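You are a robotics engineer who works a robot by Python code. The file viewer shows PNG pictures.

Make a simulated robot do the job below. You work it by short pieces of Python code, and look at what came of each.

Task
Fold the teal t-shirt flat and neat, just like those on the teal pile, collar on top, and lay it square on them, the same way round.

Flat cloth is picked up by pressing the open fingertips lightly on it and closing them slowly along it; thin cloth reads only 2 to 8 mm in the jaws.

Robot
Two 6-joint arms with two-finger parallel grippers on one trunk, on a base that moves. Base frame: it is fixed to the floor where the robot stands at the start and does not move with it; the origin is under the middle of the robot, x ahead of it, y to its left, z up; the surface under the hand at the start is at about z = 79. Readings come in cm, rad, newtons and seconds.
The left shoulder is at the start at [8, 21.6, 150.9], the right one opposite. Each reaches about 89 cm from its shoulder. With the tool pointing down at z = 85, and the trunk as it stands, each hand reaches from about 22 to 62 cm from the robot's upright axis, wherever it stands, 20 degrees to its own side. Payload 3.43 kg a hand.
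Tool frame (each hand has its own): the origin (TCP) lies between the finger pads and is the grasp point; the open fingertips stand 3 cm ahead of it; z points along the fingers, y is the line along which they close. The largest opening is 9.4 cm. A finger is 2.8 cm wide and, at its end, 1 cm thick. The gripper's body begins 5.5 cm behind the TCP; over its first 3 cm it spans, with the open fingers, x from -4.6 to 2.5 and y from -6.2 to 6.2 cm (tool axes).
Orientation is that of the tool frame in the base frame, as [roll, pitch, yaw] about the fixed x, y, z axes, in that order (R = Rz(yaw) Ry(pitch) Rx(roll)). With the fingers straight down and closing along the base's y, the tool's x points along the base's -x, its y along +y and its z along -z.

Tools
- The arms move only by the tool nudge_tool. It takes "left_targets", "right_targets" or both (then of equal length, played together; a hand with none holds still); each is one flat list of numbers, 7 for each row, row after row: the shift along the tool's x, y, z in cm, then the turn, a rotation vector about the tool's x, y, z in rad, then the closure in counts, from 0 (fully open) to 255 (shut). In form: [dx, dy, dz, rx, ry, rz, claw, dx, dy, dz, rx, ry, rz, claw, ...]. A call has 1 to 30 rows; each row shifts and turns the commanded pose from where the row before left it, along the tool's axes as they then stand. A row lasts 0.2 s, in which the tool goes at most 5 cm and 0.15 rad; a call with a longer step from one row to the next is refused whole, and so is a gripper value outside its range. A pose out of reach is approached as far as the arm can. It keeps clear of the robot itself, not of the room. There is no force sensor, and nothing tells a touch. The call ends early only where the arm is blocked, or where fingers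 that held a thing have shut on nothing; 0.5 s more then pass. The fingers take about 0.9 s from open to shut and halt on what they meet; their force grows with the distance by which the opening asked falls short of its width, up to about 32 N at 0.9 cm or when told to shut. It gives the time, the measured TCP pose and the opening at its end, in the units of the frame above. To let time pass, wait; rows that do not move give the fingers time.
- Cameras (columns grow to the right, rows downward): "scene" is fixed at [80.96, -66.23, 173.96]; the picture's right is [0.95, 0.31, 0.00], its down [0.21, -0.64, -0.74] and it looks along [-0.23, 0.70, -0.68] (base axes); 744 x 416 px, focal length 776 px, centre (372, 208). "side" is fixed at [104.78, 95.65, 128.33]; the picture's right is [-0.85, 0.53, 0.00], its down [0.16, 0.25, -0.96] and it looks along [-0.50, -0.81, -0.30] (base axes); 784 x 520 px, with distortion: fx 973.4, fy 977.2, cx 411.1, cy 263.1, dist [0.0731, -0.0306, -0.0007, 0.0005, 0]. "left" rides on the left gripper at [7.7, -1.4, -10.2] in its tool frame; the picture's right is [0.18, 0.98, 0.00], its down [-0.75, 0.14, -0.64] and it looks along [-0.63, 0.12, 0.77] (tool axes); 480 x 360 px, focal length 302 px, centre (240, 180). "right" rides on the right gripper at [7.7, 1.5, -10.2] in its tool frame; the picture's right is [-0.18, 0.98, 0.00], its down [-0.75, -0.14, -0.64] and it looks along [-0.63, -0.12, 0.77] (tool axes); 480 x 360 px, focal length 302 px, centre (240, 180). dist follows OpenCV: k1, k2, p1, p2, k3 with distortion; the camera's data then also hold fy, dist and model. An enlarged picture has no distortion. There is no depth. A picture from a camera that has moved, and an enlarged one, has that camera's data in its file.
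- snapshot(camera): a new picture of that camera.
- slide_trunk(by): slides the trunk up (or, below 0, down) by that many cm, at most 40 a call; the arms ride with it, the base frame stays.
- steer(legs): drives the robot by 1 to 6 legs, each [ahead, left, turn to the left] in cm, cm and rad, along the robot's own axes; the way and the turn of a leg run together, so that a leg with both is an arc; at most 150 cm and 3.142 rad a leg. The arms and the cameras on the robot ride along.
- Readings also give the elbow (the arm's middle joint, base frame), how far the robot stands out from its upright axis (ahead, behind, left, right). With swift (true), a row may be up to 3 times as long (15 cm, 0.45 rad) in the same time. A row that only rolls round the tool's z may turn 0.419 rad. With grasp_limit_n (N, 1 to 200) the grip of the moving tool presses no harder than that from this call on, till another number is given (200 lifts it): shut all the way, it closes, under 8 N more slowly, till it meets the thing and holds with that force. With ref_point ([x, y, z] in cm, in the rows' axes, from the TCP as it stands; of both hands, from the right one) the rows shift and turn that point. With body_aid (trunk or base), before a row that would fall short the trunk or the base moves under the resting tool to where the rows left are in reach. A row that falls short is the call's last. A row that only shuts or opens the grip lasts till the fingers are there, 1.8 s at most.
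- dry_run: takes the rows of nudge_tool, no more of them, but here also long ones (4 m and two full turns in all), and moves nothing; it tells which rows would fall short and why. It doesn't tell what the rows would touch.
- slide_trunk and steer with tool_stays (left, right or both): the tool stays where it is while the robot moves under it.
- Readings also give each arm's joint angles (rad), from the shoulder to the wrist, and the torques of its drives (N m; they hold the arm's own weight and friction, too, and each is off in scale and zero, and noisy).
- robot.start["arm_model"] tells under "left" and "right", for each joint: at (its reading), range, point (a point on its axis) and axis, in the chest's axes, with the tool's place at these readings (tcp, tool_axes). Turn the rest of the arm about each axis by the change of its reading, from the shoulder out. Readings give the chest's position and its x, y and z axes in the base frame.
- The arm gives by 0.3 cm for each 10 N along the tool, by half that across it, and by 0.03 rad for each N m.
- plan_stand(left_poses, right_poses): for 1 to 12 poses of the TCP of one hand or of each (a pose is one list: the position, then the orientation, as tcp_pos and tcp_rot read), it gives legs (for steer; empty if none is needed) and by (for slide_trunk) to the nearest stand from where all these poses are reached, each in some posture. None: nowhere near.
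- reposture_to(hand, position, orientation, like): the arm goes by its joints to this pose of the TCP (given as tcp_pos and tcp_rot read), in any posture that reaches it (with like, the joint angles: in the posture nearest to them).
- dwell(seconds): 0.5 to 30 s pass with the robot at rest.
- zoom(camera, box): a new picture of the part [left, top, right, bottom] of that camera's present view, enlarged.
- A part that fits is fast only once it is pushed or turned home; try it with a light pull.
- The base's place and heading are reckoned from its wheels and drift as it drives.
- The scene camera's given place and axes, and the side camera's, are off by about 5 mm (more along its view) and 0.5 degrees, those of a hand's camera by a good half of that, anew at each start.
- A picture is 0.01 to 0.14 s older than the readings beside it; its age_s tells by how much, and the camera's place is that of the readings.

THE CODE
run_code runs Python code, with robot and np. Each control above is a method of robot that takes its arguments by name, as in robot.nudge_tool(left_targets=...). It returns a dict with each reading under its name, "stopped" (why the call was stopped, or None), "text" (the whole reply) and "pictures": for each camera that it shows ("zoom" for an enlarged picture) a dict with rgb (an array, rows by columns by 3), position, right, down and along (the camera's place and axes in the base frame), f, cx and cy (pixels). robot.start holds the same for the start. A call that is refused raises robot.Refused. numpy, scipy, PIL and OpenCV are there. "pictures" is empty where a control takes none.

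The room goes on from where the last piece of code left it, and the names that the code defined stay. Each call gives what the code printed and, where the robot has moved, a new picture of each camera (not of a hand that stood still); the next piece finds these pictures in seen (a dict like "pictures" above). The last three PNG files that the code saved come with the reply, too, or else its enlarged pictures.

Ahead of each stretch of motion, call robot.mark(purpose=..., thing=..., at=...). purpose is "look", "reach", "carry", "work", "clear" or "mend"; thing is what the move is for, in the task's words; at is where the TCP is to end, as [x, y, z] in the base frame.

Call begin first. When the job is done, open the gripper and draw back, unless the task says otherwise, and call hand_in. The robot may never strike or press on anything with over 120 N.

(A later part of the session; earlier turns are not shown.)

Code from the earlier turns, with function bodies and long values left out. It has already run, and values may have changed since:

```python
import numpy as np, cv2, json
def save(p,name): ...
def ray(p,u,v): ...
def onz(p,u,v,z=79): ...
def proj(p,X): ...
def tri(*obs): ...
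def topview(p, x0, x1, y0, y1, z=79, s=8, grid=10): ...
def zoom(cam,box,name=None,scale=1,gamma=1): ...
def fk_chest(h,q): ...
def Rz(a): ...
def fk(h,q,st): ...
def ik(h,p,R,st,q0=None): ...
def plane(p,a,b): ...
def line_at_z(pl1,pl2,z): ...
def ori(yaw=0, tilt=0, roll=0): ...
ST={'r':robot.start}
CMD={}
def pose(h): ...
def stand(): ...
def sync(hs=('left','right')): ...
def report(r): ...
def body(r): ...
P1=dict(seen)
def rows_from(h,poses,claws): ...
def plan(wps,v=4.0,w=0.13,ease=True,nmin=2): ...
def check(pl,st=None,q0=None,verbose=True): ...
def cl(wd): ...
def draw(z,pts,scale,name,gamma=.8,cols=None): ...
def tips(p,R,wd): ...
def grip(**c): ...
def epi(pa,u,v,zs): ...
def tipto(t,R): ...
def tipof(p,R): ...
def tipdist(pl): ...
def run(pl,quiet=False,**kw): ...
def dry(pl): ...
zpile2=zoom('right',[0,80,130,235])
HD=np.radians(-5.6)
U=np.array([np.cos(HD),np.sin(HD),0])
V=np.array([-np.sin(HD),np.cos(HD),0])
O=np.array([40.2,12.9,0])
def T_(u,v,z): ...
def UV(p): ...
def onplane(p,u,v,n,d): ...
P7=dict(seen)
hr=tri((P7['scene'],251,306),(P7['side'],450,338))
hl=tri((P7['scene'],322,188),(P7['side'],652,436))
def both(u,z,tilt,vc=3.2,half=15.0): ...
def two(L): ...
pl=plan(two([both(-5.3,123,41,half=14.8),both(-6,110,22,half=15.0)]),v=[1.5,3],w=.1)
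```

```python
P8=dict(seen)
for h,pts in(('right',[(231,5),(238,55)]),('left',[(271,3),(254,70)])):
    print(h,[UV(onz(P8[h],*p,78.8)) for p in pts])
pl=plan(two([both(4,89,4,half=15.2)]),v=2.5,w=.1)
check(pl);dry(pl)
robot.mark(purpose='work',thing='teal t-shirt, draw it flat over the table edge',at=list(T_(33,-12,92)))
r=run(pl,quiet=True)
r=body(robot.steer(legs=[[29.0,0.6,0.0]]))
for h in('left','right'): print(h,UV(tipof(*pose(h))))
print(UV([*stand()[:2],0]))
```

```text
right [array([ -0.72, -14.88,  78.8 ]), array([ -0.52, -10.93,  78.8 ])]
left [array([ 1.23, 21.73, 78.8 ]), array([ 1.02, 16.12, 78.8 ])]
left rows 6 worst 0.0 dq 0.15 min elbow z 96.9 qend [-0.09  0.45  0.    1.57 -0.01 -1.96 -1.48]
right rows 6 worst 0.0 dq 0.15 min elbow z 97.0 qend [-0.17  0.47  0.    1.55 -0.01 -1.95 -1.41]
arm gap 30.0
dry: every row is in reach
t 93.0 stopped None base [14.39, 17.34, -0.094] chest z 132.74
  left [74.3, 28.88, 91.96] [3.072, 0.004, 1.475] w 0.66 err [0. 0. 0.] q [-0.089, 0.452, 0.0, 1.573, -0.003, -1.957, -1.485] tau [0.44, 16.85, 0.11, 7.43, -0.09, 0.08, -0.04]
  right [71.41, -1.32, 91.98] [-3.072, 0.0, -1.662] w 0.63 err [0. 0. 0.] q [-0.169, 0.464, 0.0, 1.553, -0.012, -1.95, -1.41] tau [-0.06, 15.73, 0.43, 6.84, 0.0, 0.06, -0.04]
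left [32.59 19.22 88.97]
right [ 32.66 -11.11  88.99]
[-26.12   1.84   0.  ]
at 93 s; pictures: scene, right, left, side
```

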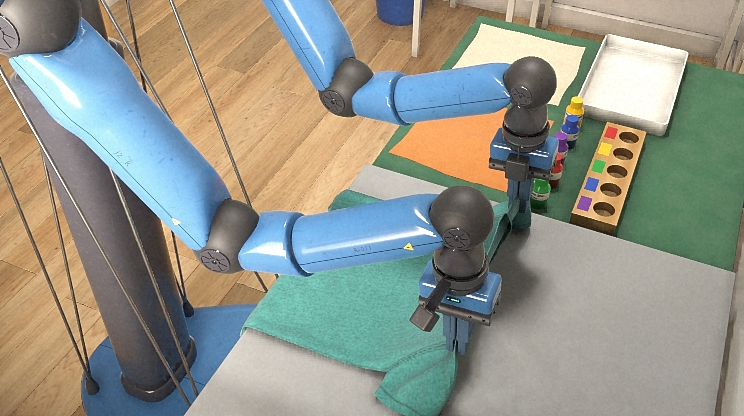

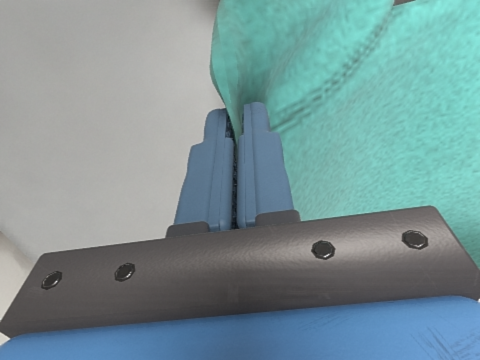

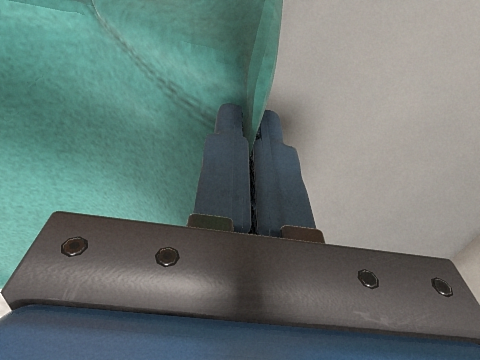

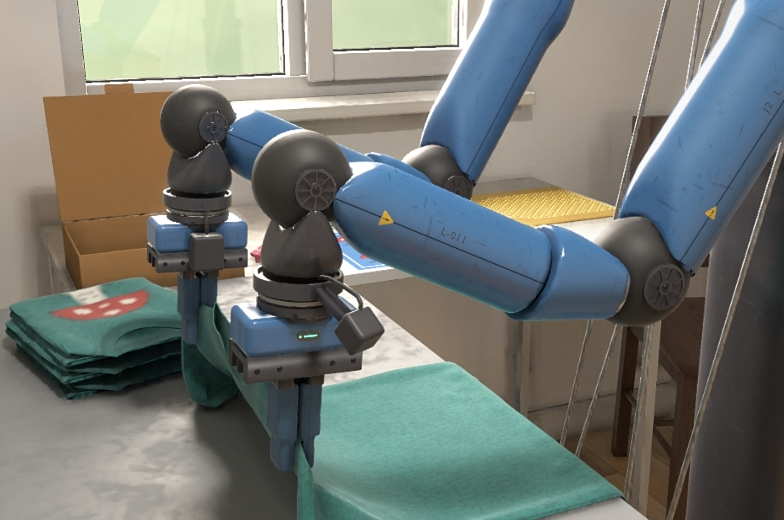

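```python
a=zoom('scene',[200,170,420,360],'z1.png',1.8,.8)
b=zoom('side',[400,340,680,520],'z2.png',1.3,.8)
c=zoom('side',[130,260,370,520],'z3.png',1.5,.8)
print(UV(onz(seen['scene'],245,327,79)),UV(onz(seen['scene'],349,190,79)),UV(onz(seen['side'],450,362,79)),UV(onz(seen['side'],622,495,79)))
```

```text
[ -0.35 -13.33  79.  ] [ 0.77 22.25 79.  ] [  0.32 -13.68  79.  ] [ 0.89 22.3  79.  ]
at 94 s; pictures: z1.png, z2.png, z3.png
```

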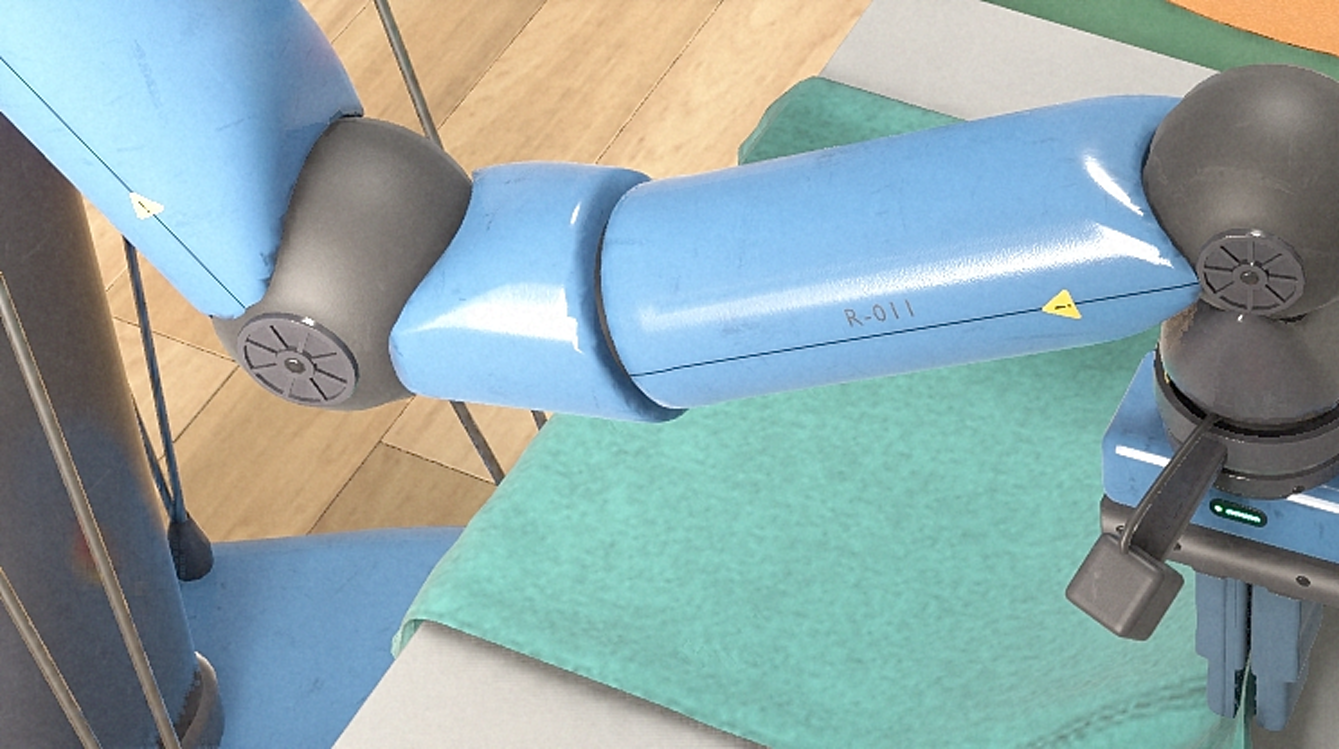

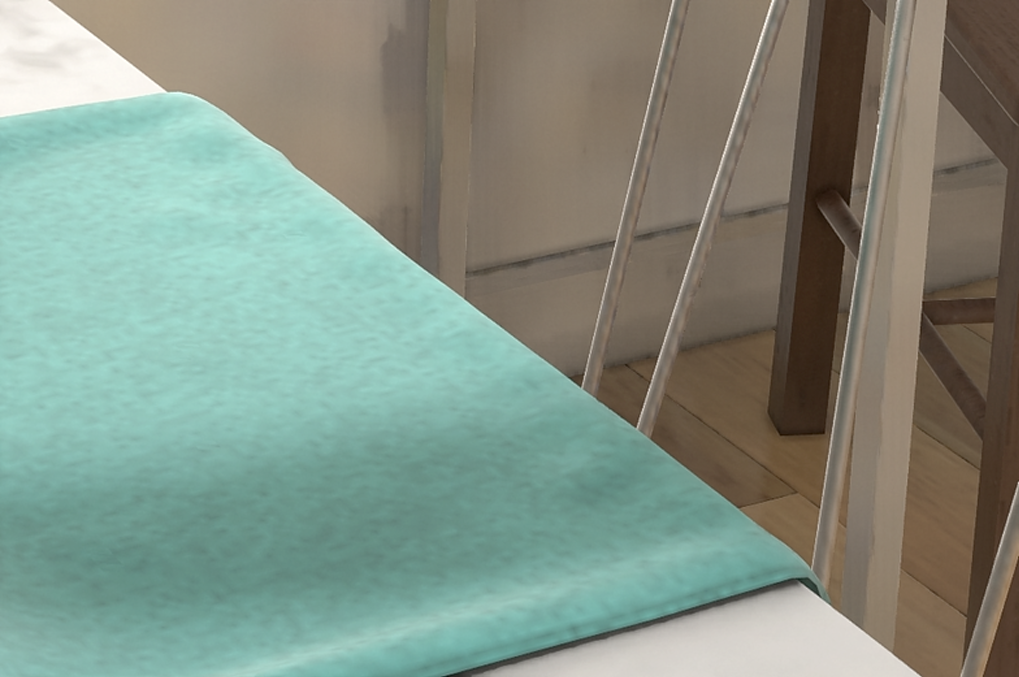

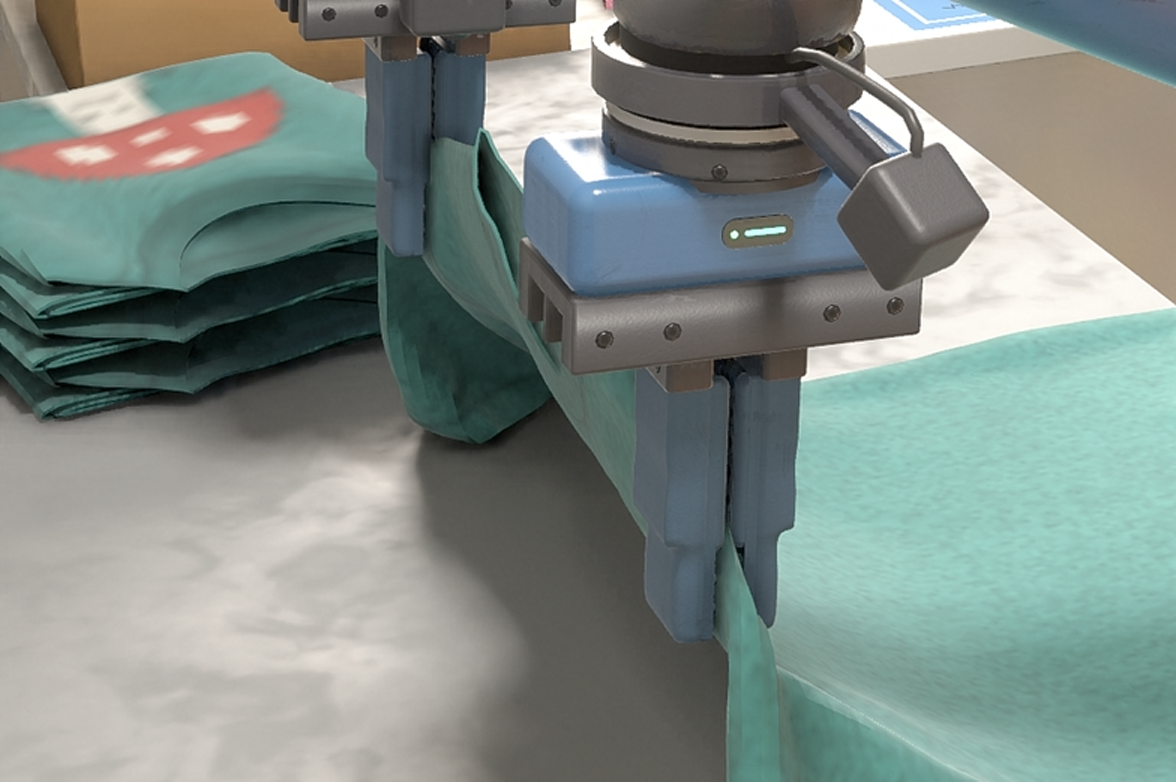

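```python
pl=plan(two([both(36.3,84.5,0,vc=4.05,half=15.3),both(38.6,80.8,-3,vc=4.05,half=15.3)]),v=1.8,w=.1)
check(pl);dry(pl)
robot.mark(purpose='work',thing='teal t-shirt, lay it flat face down',at=list(T_(38.6,-11,84)))
r=run(pl)
a=zoom('scene',[200,170,420,360],'z1.png',1.5,.8)
b=zoom('side',[400,340,680,520],'z2.png',1.3,.8)
c=zoom('side',[100,290,370,520],'z3.png',1.5,.8)
```

```text
left rows 7 worst 0.0 dq 0.14 min elbow z 102.1 qend [-0.07  0.71  0.    0.87  0.   -1.63 -1.5 ]
right rows 7 worst 0.0 dq 0.14 min elbow z 102.4 qend [-0.14  0.72  0.    0.85  0.01 -1.62 -1.43]
arm gap 30.4
dry: every row is in reach
t 96.2 stopped None base [14.41, 17.34, -0.094] chest z 132.74
  left [80.72, 28.37, 83.8] [-3.093, -0.003, 1.475] w 0.66 err [ 0.06 -0.01  0.  ] q [-0.075, 0.705, 0.0, 0.88, 0.0, -1.635, -1.497] tau [0.57, 20.85, 0.11, 7.4, -0.14, -0.13, -0.04]
  right [77.75, -2.06, 83.76] [3.091, -0.002, -1.669] w 0.63 err [ 0.08  0.02 -0.04] q [-0.141, 0.719, 0.0, 0.852, 0.007, -1.621, -1.424] tau [0.17, 19.54, 0.36, 7.07, 0.04, -0.17, -0.02]
at 97 s; pictures: scene, right, left, side, z1.png, z2.png, z3.png
```

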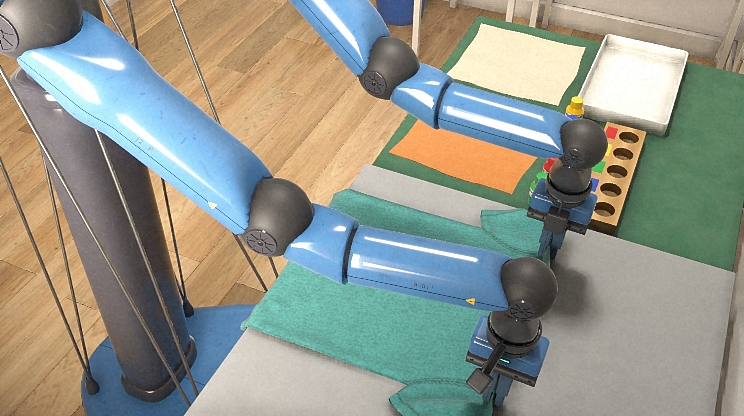

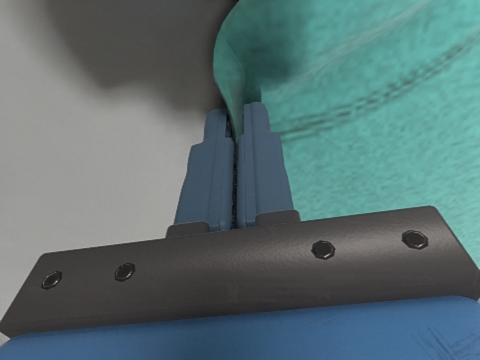

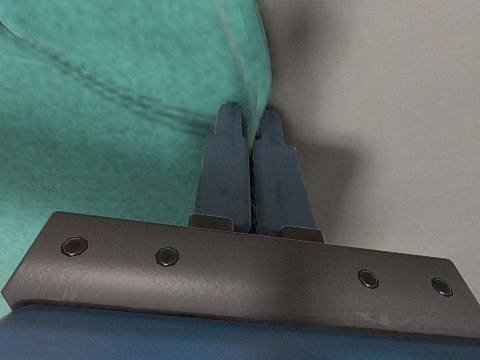

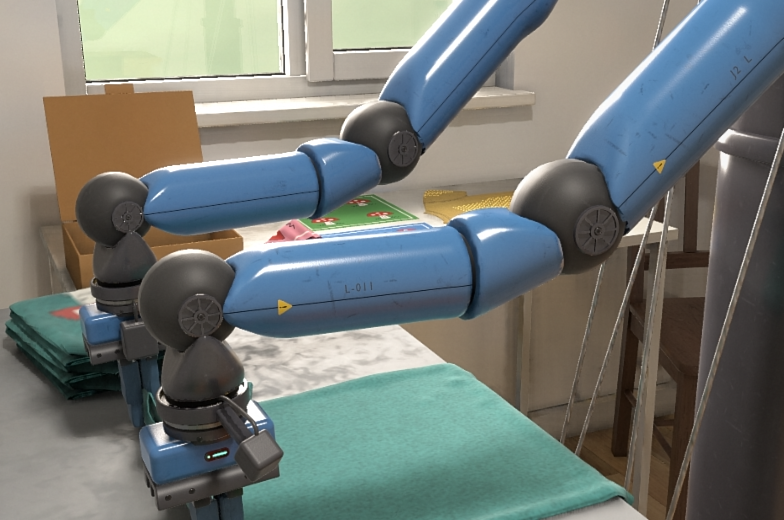

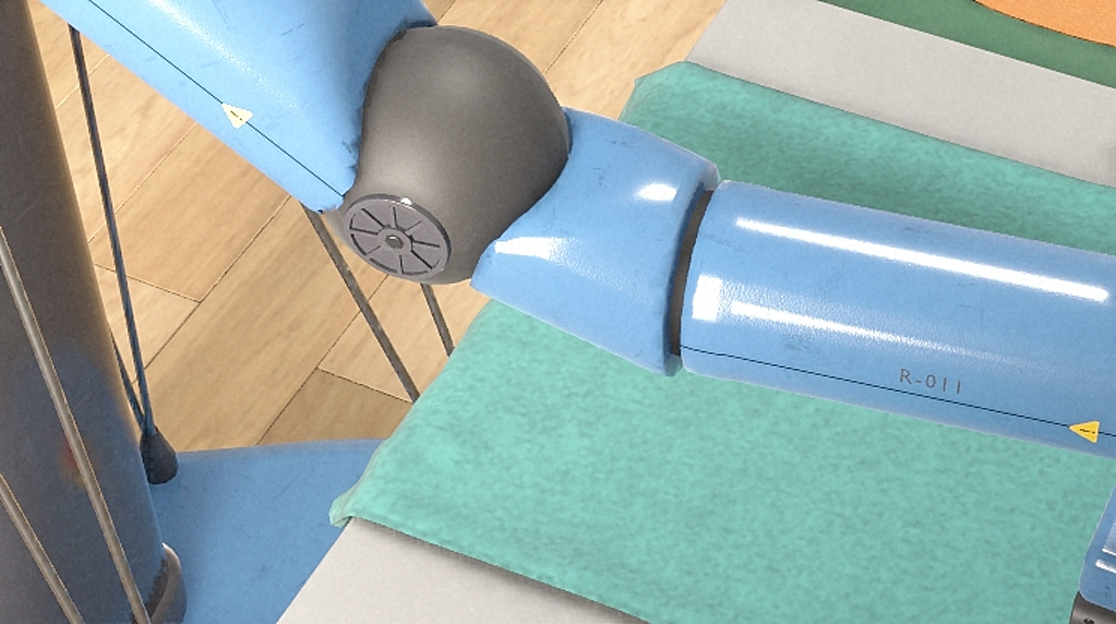

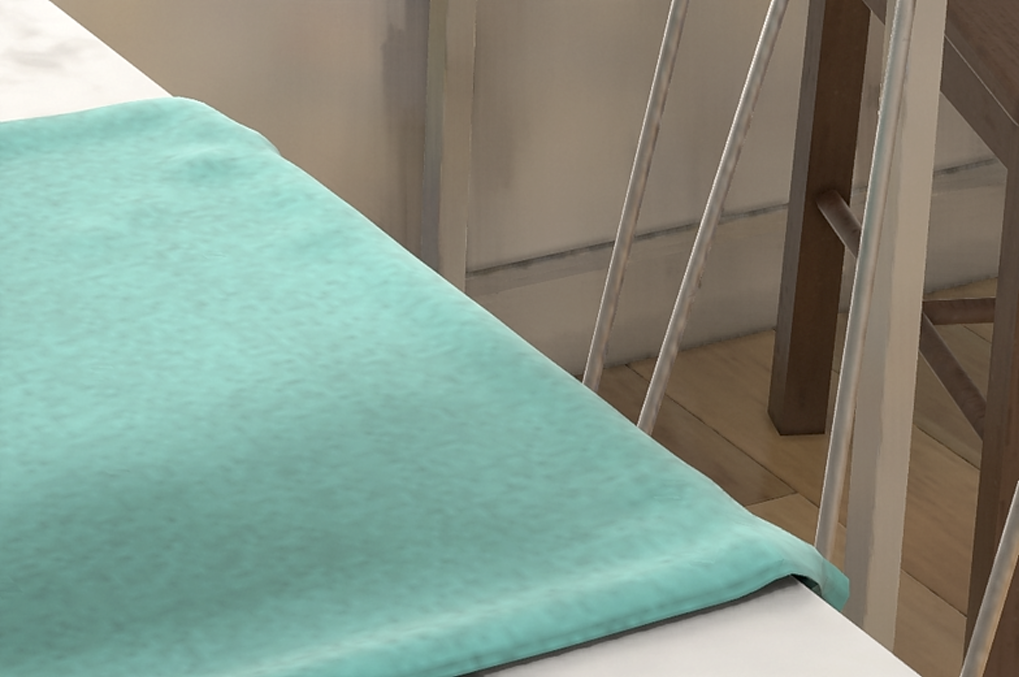

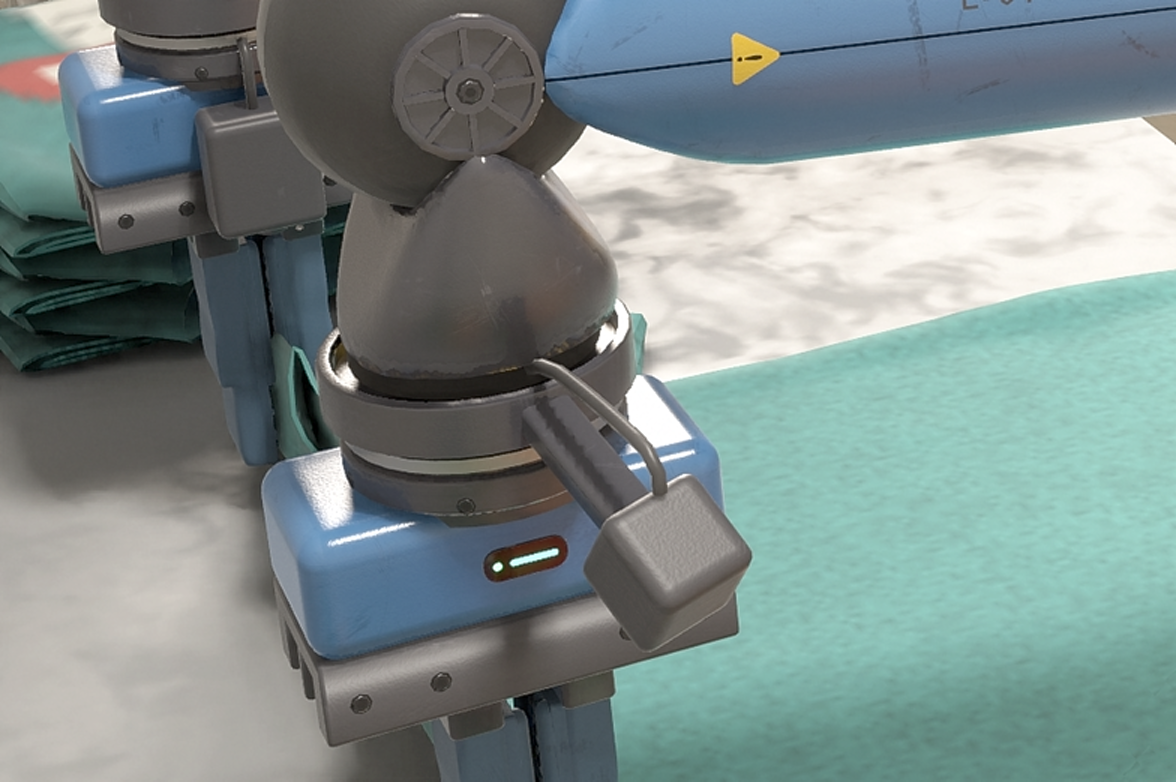

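```python
def wc(ab,c): return tuple((p,R,c) for p,R,_ in ab)
pl=plan(two([both(40.0,80.6,-2,vc=4.05,half=15.3)]),v=1.0,w=.1)
r=run(pl,quiet=True)
robot.mark(purpose='clear',thing='teal t-shirt shoulders',at=list(T_(41,-11,96)))
pl=plan(two([wc(both(41.2,80.8,2,vc=4.05,half=15.3),cl(3)),wc(both(43.0,81.2,8,vc=4.05,half=15.3),cl(6))]),v=.7,w=.06,ease=False)
check(pl);r=run(pl,quiet=True)
pl=plan(two([both(44,85,10,vc=4.05,half=15.3),both(38,98,8,vc=4.05,half=17)]),v=3,w=.1)
check(pl);r=run(pl)
```

```text
left rows 4 worst 0.0 dq 0.04 min elbow z 107.4 qend [-0.07  0.7   0.    0.9  -0.01 -1.46 -1.5 ]
right rows 4 worst 0.0 dq 0.03 min elbow z 107.7 qend [-0.14  0.71  0.    0.87 -0.02 -1.45 -1.42]
arm gap 30.6
left rows 8 worst 0.81 dq 0.12 min elbow z 105.8 qend [-0.05  0.63  0.    1.54 -0.01 -2.01 -1.53]
right rows 8 worst 0.73 dq 0.12 min elbow z 105.9 qend [-0.12  0.64  0.    1.53 -0.02 -2.01 -1.45]
arm gap 30.6
t 102.3 stopped None base [14.41, 17.34, -0.094] chest z 132.74
  left [80.36, 29.93, 100.27] [2.997, 0.002, 1.475] w 6.02 err [ 0.7  -0.25 -0.7 ] q [-0.052, 0.653, 0.0, 1.503, -0.007, -2.009, -1.525] tau [0.28, 20.25, 0.17, 6.78, -0.05, 0.13, -0.03]
  right [77.0, -3.55, 100.34] [-3.0, -0.002, -1.668] w 5.98 err [ 0.66  0.11 -0.63] q [-0.126, 0.658, 0.0, 1.494, -0.021, -2.011, -1.45] tau [-0.03, 18.21, 0.46, 6.2, 0.05, 0.17, -0.02]
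['left hand out of reach, approached as far as the arm can: row 8 (row 8: joint 5 at its end (1 is at the shoulder); short by 0.9 cm and 0.0 rad)', 'right hand out of reach, approached as far as the arm can: row 8 (row 8: joint 5 at its end (1 is at the shoulder); short by 0.8 cm and 0.0 rad)']
Traceback (most recent call last):
  File "code47", line 9, in <module>
    check(pl);r=run(pl)
                ~~~^^^^
  File "code30", line 12, in run
    report(r);print([l for l in r['text'].split('\n') if 'reach' in l or 'stop' in l or 'block' in l]);sync();raise RuntimeError('fell short')
                                                                                                              ^^^^^^^^^^^^^^^^^^^^^^^^^^^^^^^^
RuntimeError: fell short
at 102 s; pictures: scene, right, left, side
```

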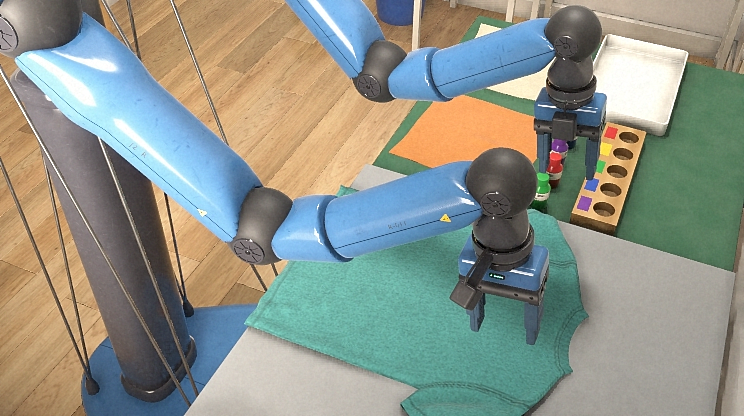

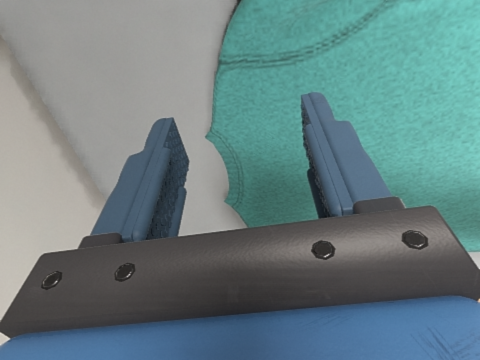

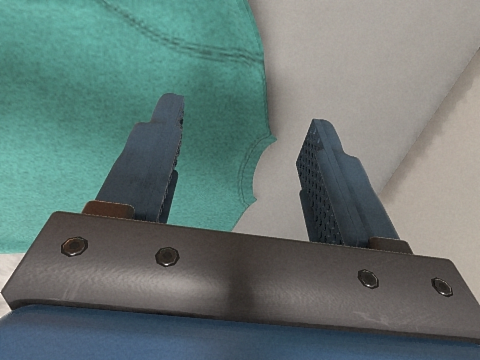

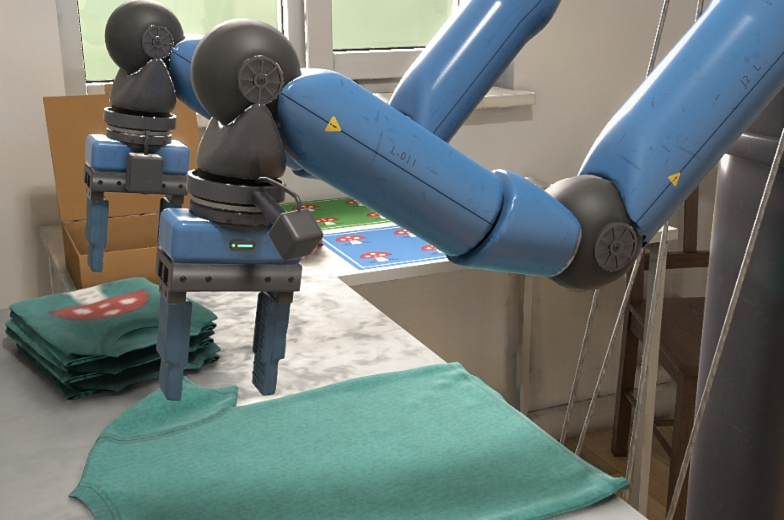

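```python
P9=dict(seen)
def uvview(p,u0,u1,v0,v1,z=79.2,s=12,grid=5,gamma=.85):
    W=int((v1-v0)*s);H=int((u1-u0)*s)
    vv,uu=np.meshgrid(v1-(np.arange(W)+.5)/s,u1-(np.arange(H)+.5)/s)
    X=O+uu.reshape(-1,1)*U+vv.reshape(-1,1)*V+np.array([0,0,z])
    uv=proj(p,X).astype(np.float32);uv[(X-p['position'])@p['along']<1]=-10
    im=cv2.remap(np.ascontiguousarray(p['rgb']),uv[:,0].reshape(H,W),uv[:,1].reshape(H,W),cv2.INTER_CUBIC)
    im=(255*(im/255.)**gamma).astype(np.uint8);ov=im.copy()
    for x in range(int(np.ceil(u0/grid))*grid,int(u1)+1,grid):
        r_=int((u1-x)*s);cv2.line(ov,(0,r_),(W,r_),(255,255,0),1)
        for I in(im,ov): cv2.putText(I,str(x),(2,r_-2),0,.4,(255,0,0),1)
    for y in range(int(np.ceil(v0/grid))*grid,int(v1)+1,grid):
        c_=int((v1-y)*s);cv2.line(ov,(c_,0),(c_,H),(255,255,0),1)
        for I in(im,ov): cv2.putText(I,str(y),(c_+2,12),0,.4,(255,0,0),1)
    return cv2.addWeighted(im,.7,ov,.3,0)
zr=zoom('right',[170,110,290,230]);zl=zoom('left',[200,110,320,230])
save(np.hstack([draw(zr,[],1.5,None),draw(zl,[],1.5,None)]),'z1.png')
save(np.hstack([uvview(P9['scene'],-6,54,-28,36,s=11),uvview(P9['side'],-6,54,-28,36,s=11)]),'t1.png')
save(np.hstack([uvview(P9['left'],-6,54,-28,36,s=11),uvview(P9['right'],-6,54,-28,36,s=11)]),'t2.png')
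```

```text
at 102 s; pictures: z1.png, t1.png, t2.png
```

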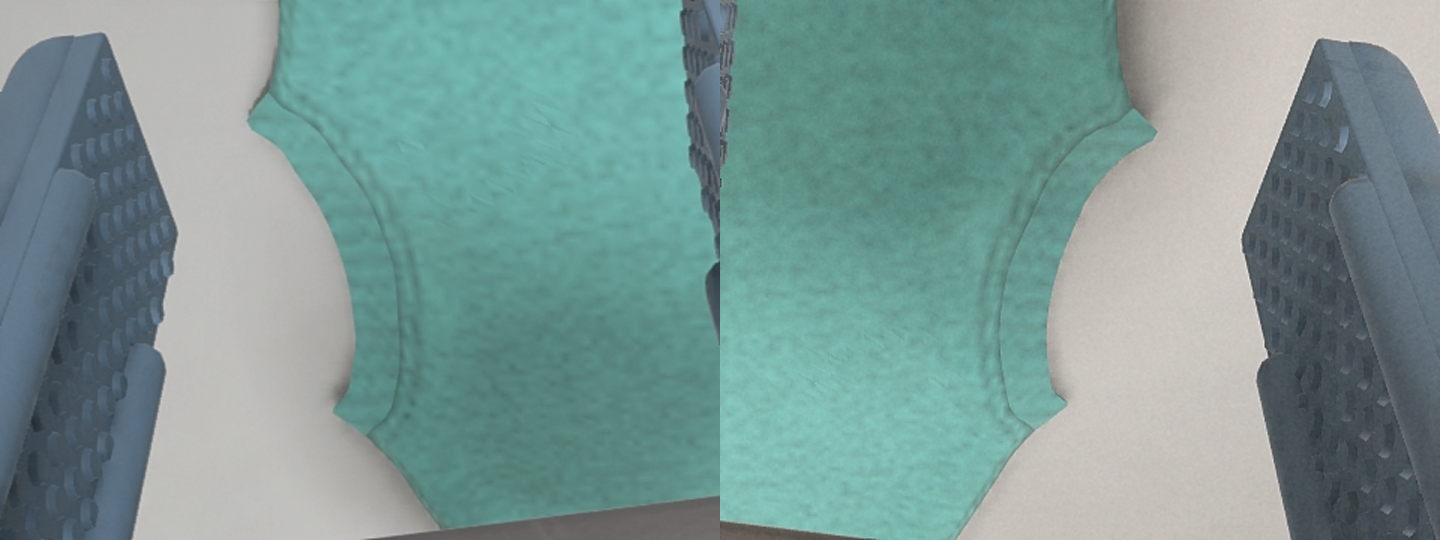

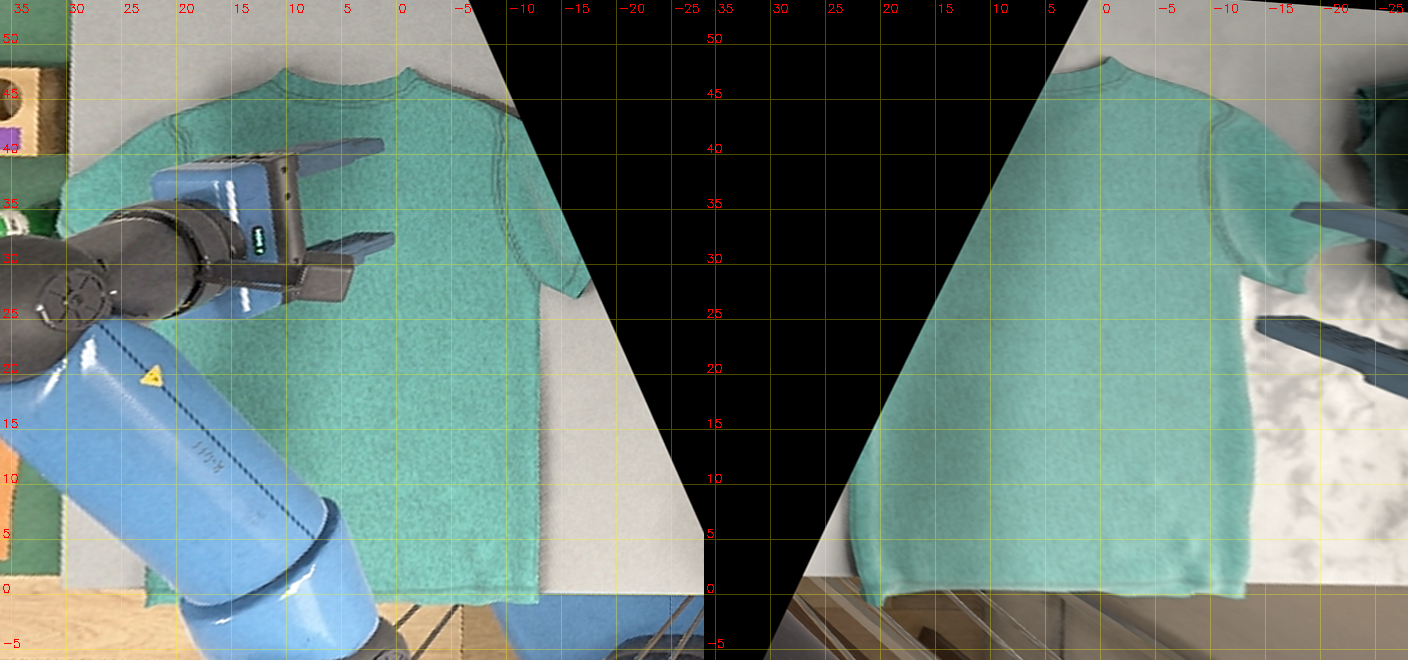

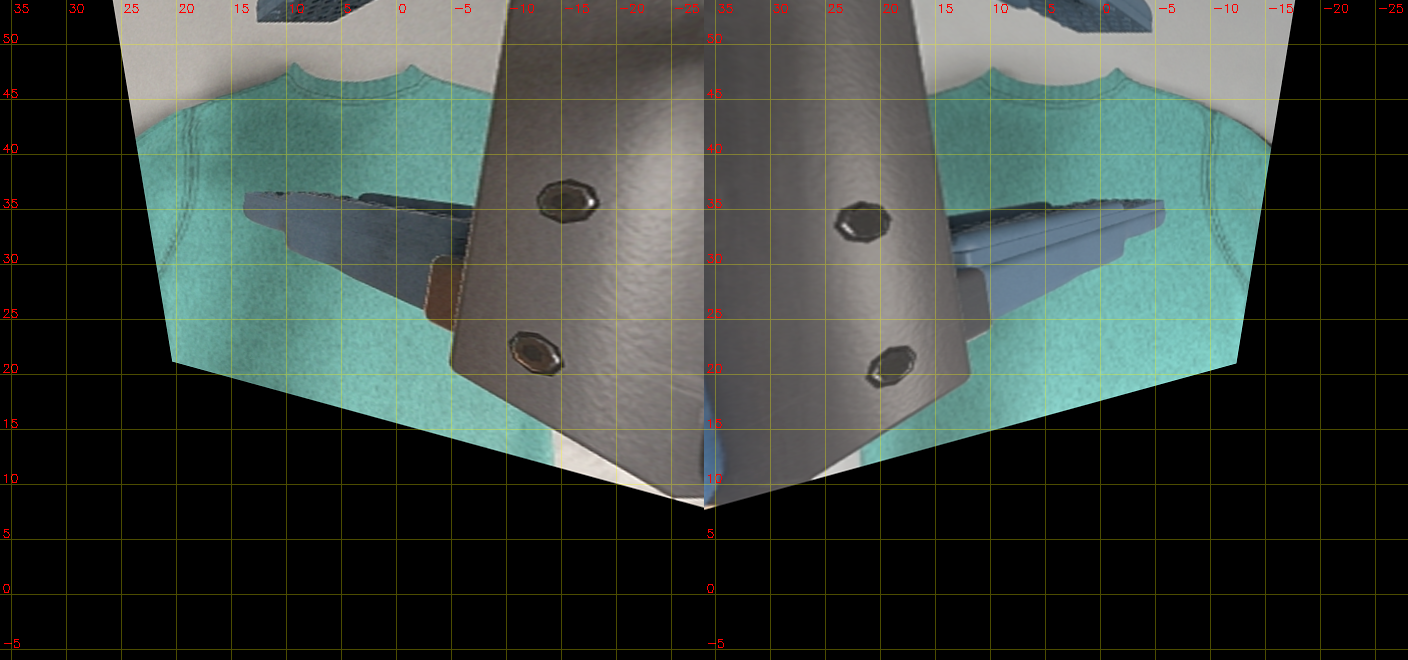

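```python
nR=tri((zr,248/1.5,121/1.5),(zl,347/1.5,403/1.5));nL=tri((zr,333/1.5,411/1.5),(zl,437/1.5,133/1.5))
print(UV(nR[0]),nR[1],UV(nL[0]),nL[1])
bR=tri((zr,269/1.5,93/1.5),(zl,315/1.5,430/1.5));bL=tri((zr,370/1.5,436/1.5),(zl,410/1.5,108/1.5))
print(UV(bR[0]),bR[1],UV(bL[0]),bL[1])
zs=zoom('scene',[480,190,620,400],'z2.png',1.8,.8)
zd=zoom('side',[50,360,270,520],'z3.png',1.4,.8)
save(np.hstack([topview(zpile2,55,95,-45,-5,z=84.3,s=15,grid=5),topview(P1['right'],55,95,-45,-5,z=84.3,s=15,grid=5)]),'t1.png')
```

```text
[48.04 -1.46 79.12] [0.22, 0.22] [47.97  9.5  79.59] [0.24, 0.24]
[47.1  -2.46 79.42] [0.23, 0.23] [46.87 10.4  79.9 ] [0.25, 0.25]
at 102 s; pictures: z2.png, z3.png, t1.png
```

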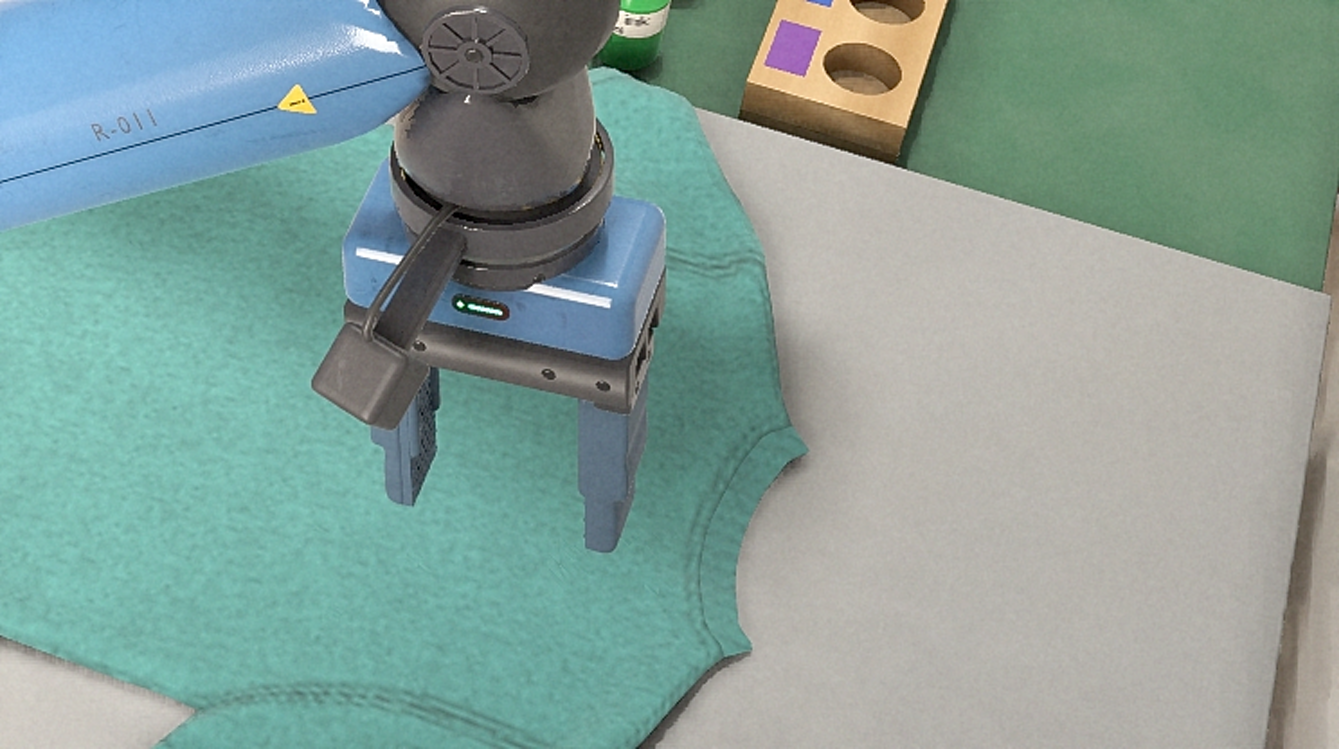

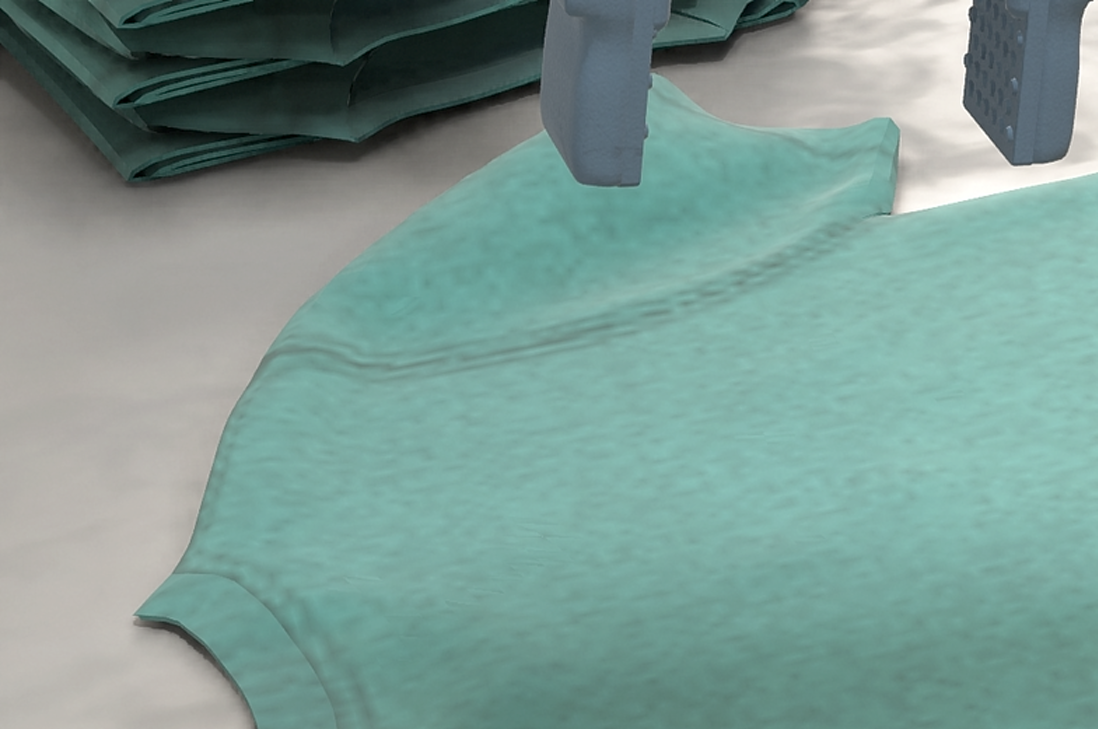

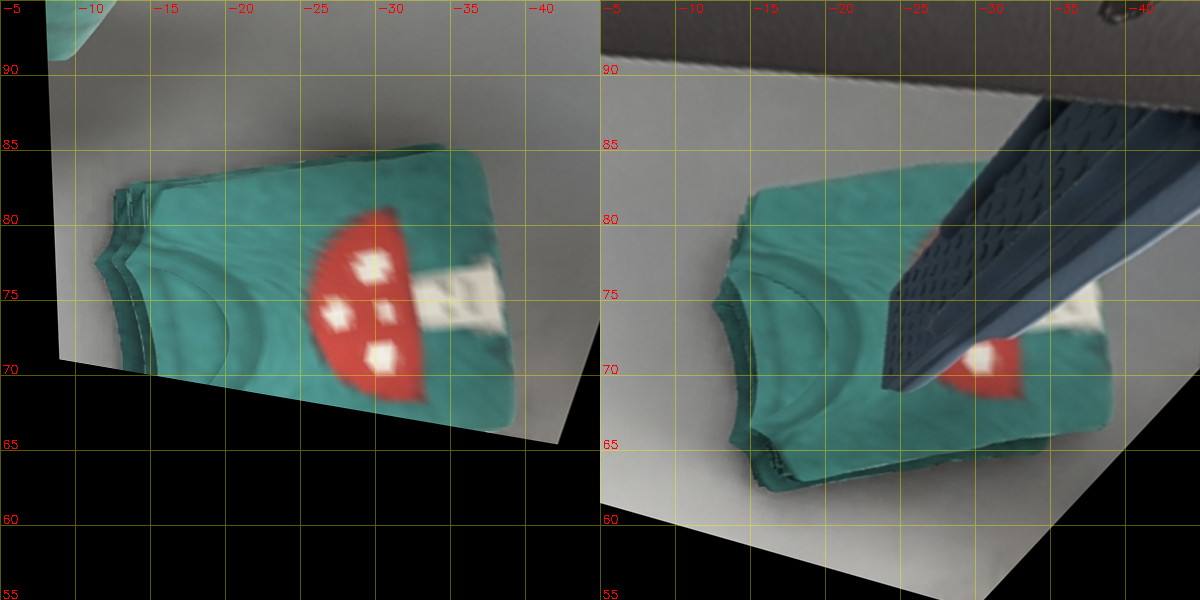

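```python
def oriU(yaw=0,tilt=0,roll=0): return ori(yaw+np.degrees(HD),tilt,roll)
def W_(u,v,z,R,c=None): return (tipto(T_(u,v,z),R),R,c)
def test(h,w,st,q0=None):
    q,e=ik(h,w[0],w[1],st,q0 if q0 is not None else ST['r'][h+'_joint angles']);return q,round(e,2),UV(fk(h,q,st)[2][3])
st=list(stand());st[2]+=np.radians(35)
for w in (W_(37.5,26,88,oriU(0,0,-55)),W_(37.5,26,78.8,oriU(0,0,-55)),W_(36.3,14,89,oriU(0,0,0)),W_(36.3,2.5,80,oriU(0,0,55))): print('R',test('right',w,st,[0,.6,0,1.2,0,-1.7,0]))
for w in (W_(2.5,21,86,oriU(0,0,0)),W_(2.5,21,78.8,oriU()),W_(2.5,14,85,oriU()),W_(2.5,7,80,oriU())): print('L',test('left',w,st))
```

```text
R (array([-0.08,  0.7 ,  0.  ,  1.11, -0.  , -1.81,  1.66]), np.float64(0.0), array([ 13.16,   5.66, 107.52]))
R (array([-0.08,  0.71,  0.  ,  0.8 , -0.  , -1.52,  1.66]), np.float64(0.0), array([ 13.33,   5.81, 107.76]))
R (array([ 0.09,  0.47,  0.  ,  1.54, -0.  , -2.01,  0.53]), np.float64(0.17), array([ 10.07,  -1.25, 102.15]))
R (array([ 0.31,  0.29,  0.  ,  1.54, -0.  , -1.83, -0.65]), np.float64(0.0), array([ 6.12, -7.04, 99.03]))
L (array([-0.7 , -0.  ,  0.  ,  2.08,  0.  , -2.01,  0.09]), np.float64(1.6), array([-28.27,  23.73,  96.51]))
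L (array([-0.7 , -0.02,  0.  ,  1.89,  0.  , -1.87,  0.09]), np.float64(0.0), array([-28.81,  23.78,  96.46]))
L (array([-0.9 ,  0.04,  0.  ,  2.01,  0.  , -2.01,  0.28]), np.float64(0.96), array([-26.93,  22.6 ,  96.7 ]))
L (array([-1.08,  0.09,  0.  ,  1.8 ,  0.  , -1.89,  0.46]), np.float64(0.0), array([-25.55,  20.91,  97.02]))
at 102 s; pictures: none, as the robot has not moved
```

```python
def go(wps,v=4.0,w=.13,quiet=True,ease=True,dr=True,nmin=2,**kw):
    pl=plan(wps,v=v,w=w,ease=ease,nmin=nmin);check(pl,verbose=not quiet)
    if dr:
        n=len(next(iter(pl.values()))[0]);k=int(np.ceil(n/30));ix=list(range(n-1,-1,-k))[::-1]
        args={h+'_targets':[float(x) for r_ in rows_from(h,[P[i] for i in ix],[C[i] for i in ix]) for x in r_] for h,(P,C) in pl.items()}
        t=robot.dry_run(**args)['text']
        if 'every row is in reach' not in t: print(t[:900]);raise RuntimeError('dry run failed, nothing moved')
    return run(pl,quiet=quiet,**kw)
def where():
    for h in('left','right'): print(h,'tip',UV(tipof(*pose(h))),'w',ST['r'][h+'_width'],'err',pose(h)[0]-CMD[h][0],'tau',ST['r'][h+'_joint torques'][:4])
robot.mark(purpose='reach',thing='teal t-shirt, left sleeve and hem corner',at=list(T_(37,25,90)))
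r=body(robot.steer(legs=[[0,0,0.61]]))
where();print(UV([*stand()[:2],0]),np.degrees(stand()[2]-HD))
go({'left':[W_(8,35,93,oriU(10,20,-35),cl(4.8)),W_(2.5,21.0,85,oriU(-5,7,5),cl(4.8))],
    'right':[W_(36,26,94,oriU(38,9,-2),cl(4.8)),W_(37,25.5,86,oriU(0,0,-55),cl(4.8))]},w=.145,quiet=False)
where()
```

```text
t 104.2 stopped None base [14.82, 17.29, 0.529] chest z 132.74
  left [60.71, 65.89, 100.26] [2.997, 0.004, 2.093] w 6.02 err [0. 0. 0.] q [-0.051, 0.651, 0.0, 1.503, -0.005, -2.009, -1.525] tau [-0.65, 19.97, 0.12, 6.94, -0.01, 0.16, -0.05]
  right [77.41, 36.69, 100.37] [-3.0, -0.003, -1.051] w 5.98 err [0. 0. 0.] q [-0.126, 0.658, 0.0, 1.494, -0.023, -2.011, -1.45] tau [1.11, 17.77, 0.45, 6.43, 0.01, 0.09, -0.06]
left tip [15.6  54.98 97.29] w 6.02 err [0. 0. 0.] tau [-0.65, 19.97, 0.12, 6.94]
right tip [35.06 27.55 97.4 ] w 5.98 err [0. 0. 0.] tau [1.11, 17.77, 0.45, 6.43]
[-26.09   1.97   0.  ] 35.71085866309056
left rows 23 worst 1.12 dq 0.1 min elbow z 96.4 qend [-0.71 -0.04  0.    2.11 -0.   -1.95  0.09]
right rows 23 worst 0.05 dq 0.14 min elbow z 105.0 qend [-0.07  0.67  0.    1.11 -0.   -1.78  1.65]
arm gap 20.3
left hand would fall short: row 1, 2, 3, 4, 6 (row 1: joint 5 at its end (1 is at the shoulder); short by 0.6 cm and 0.017 rad; another posture of the arm reaches the last pose; with body_aid the robot looks for a place from which the rows are in reach)
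Traceback (most recent call last):
  File "code51", line 15, in <module>
    go({'left':[W_(8,35,93,oriU(10,20,-35),cl(4.8)),W_(2.5,21.0,85,oriU(-5,7,5),cl(4.8))],
    ~~^^^^^^^^^^^^^^^^^^^^^^^^^^^^^^^^^^^^^^^^^^^^^^^^^^^^^^^^^^^^^^^^^^^^^^^^^^^^^^^^^^^^
  File "code51", line 8, in go
    if 'every row is in reach' not in t: print(t[:900]);raise RuntimeError('dry run failed, nothing moved')
                                                        ^^^^^^^^^^^^^^^^^^^^^^^^^^^^^^^^^^^^^^^^^^^^^^^^^^^
RuntimeError: dry run failed, nothing moved
at 104 s; pictures: scene, right, left, side
```

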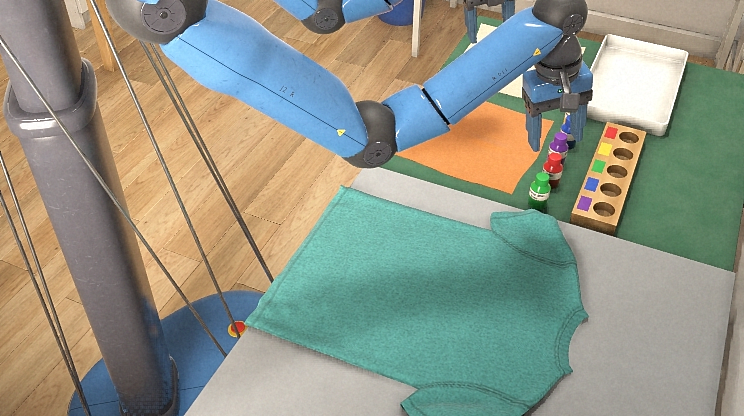

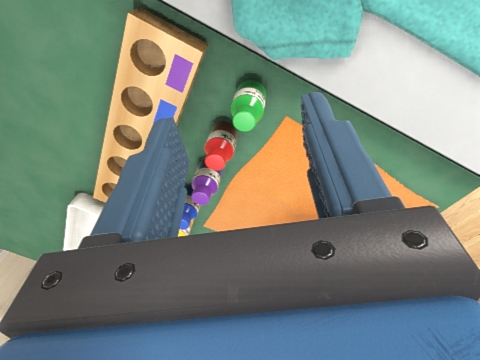

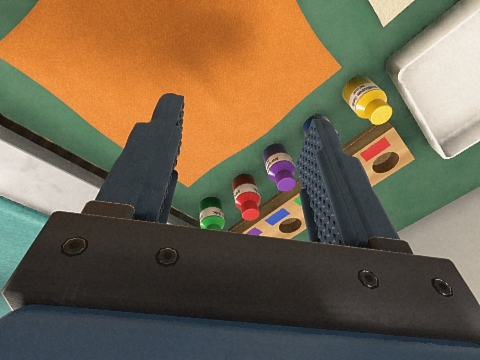

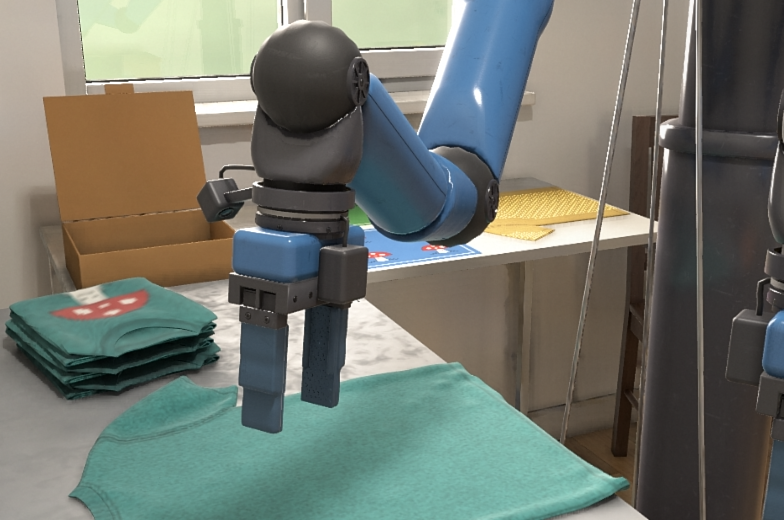

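```python
P10=dict(seen)
zs=zoom('scene',[230,170,610,416])
save(np.hstack([uvview(zs,-6,54,-28,36,s=14,z=79.3)]),'t1.png')
save(np.hstack([uvview(P10['right'],20,50,12,40,s=22,z=79.3,grid=2),uvview(zs,20,50,12,40,s=22,z=79.3,grid=2)]),'t2.png')
wps={'left':[W_(9,40,91,oriU(18,20,-50),cl(4.8)),W_(2.5,21.0,85,oriU(-5,7,5),cl(4.8))],
    'right':[W_(36,26,94,oriU(38,9,-2),cl(4.8)),W_(37,25.5,86,oriU(0,0,-55),cl(4.8))]}
pl=plan(wps,w=.145);check(pl);dry(pl)
```

```text
left rows 23 worst 0.06 dq 0.1 min elbow z 96.4 qend [-0.71 -0.04  0.    2.11 -0.   -1.95  0.09]
right rows 23 worst 0.05 dq 0.14 min elbow z 105.0 qend [-0.07  0.67  0.    1.11 -0.   -1.78  1.65]
arm gap 20.3
dry: every row is in reach
at 104 s; pictures: scene, side, t1.png, t2.png
```

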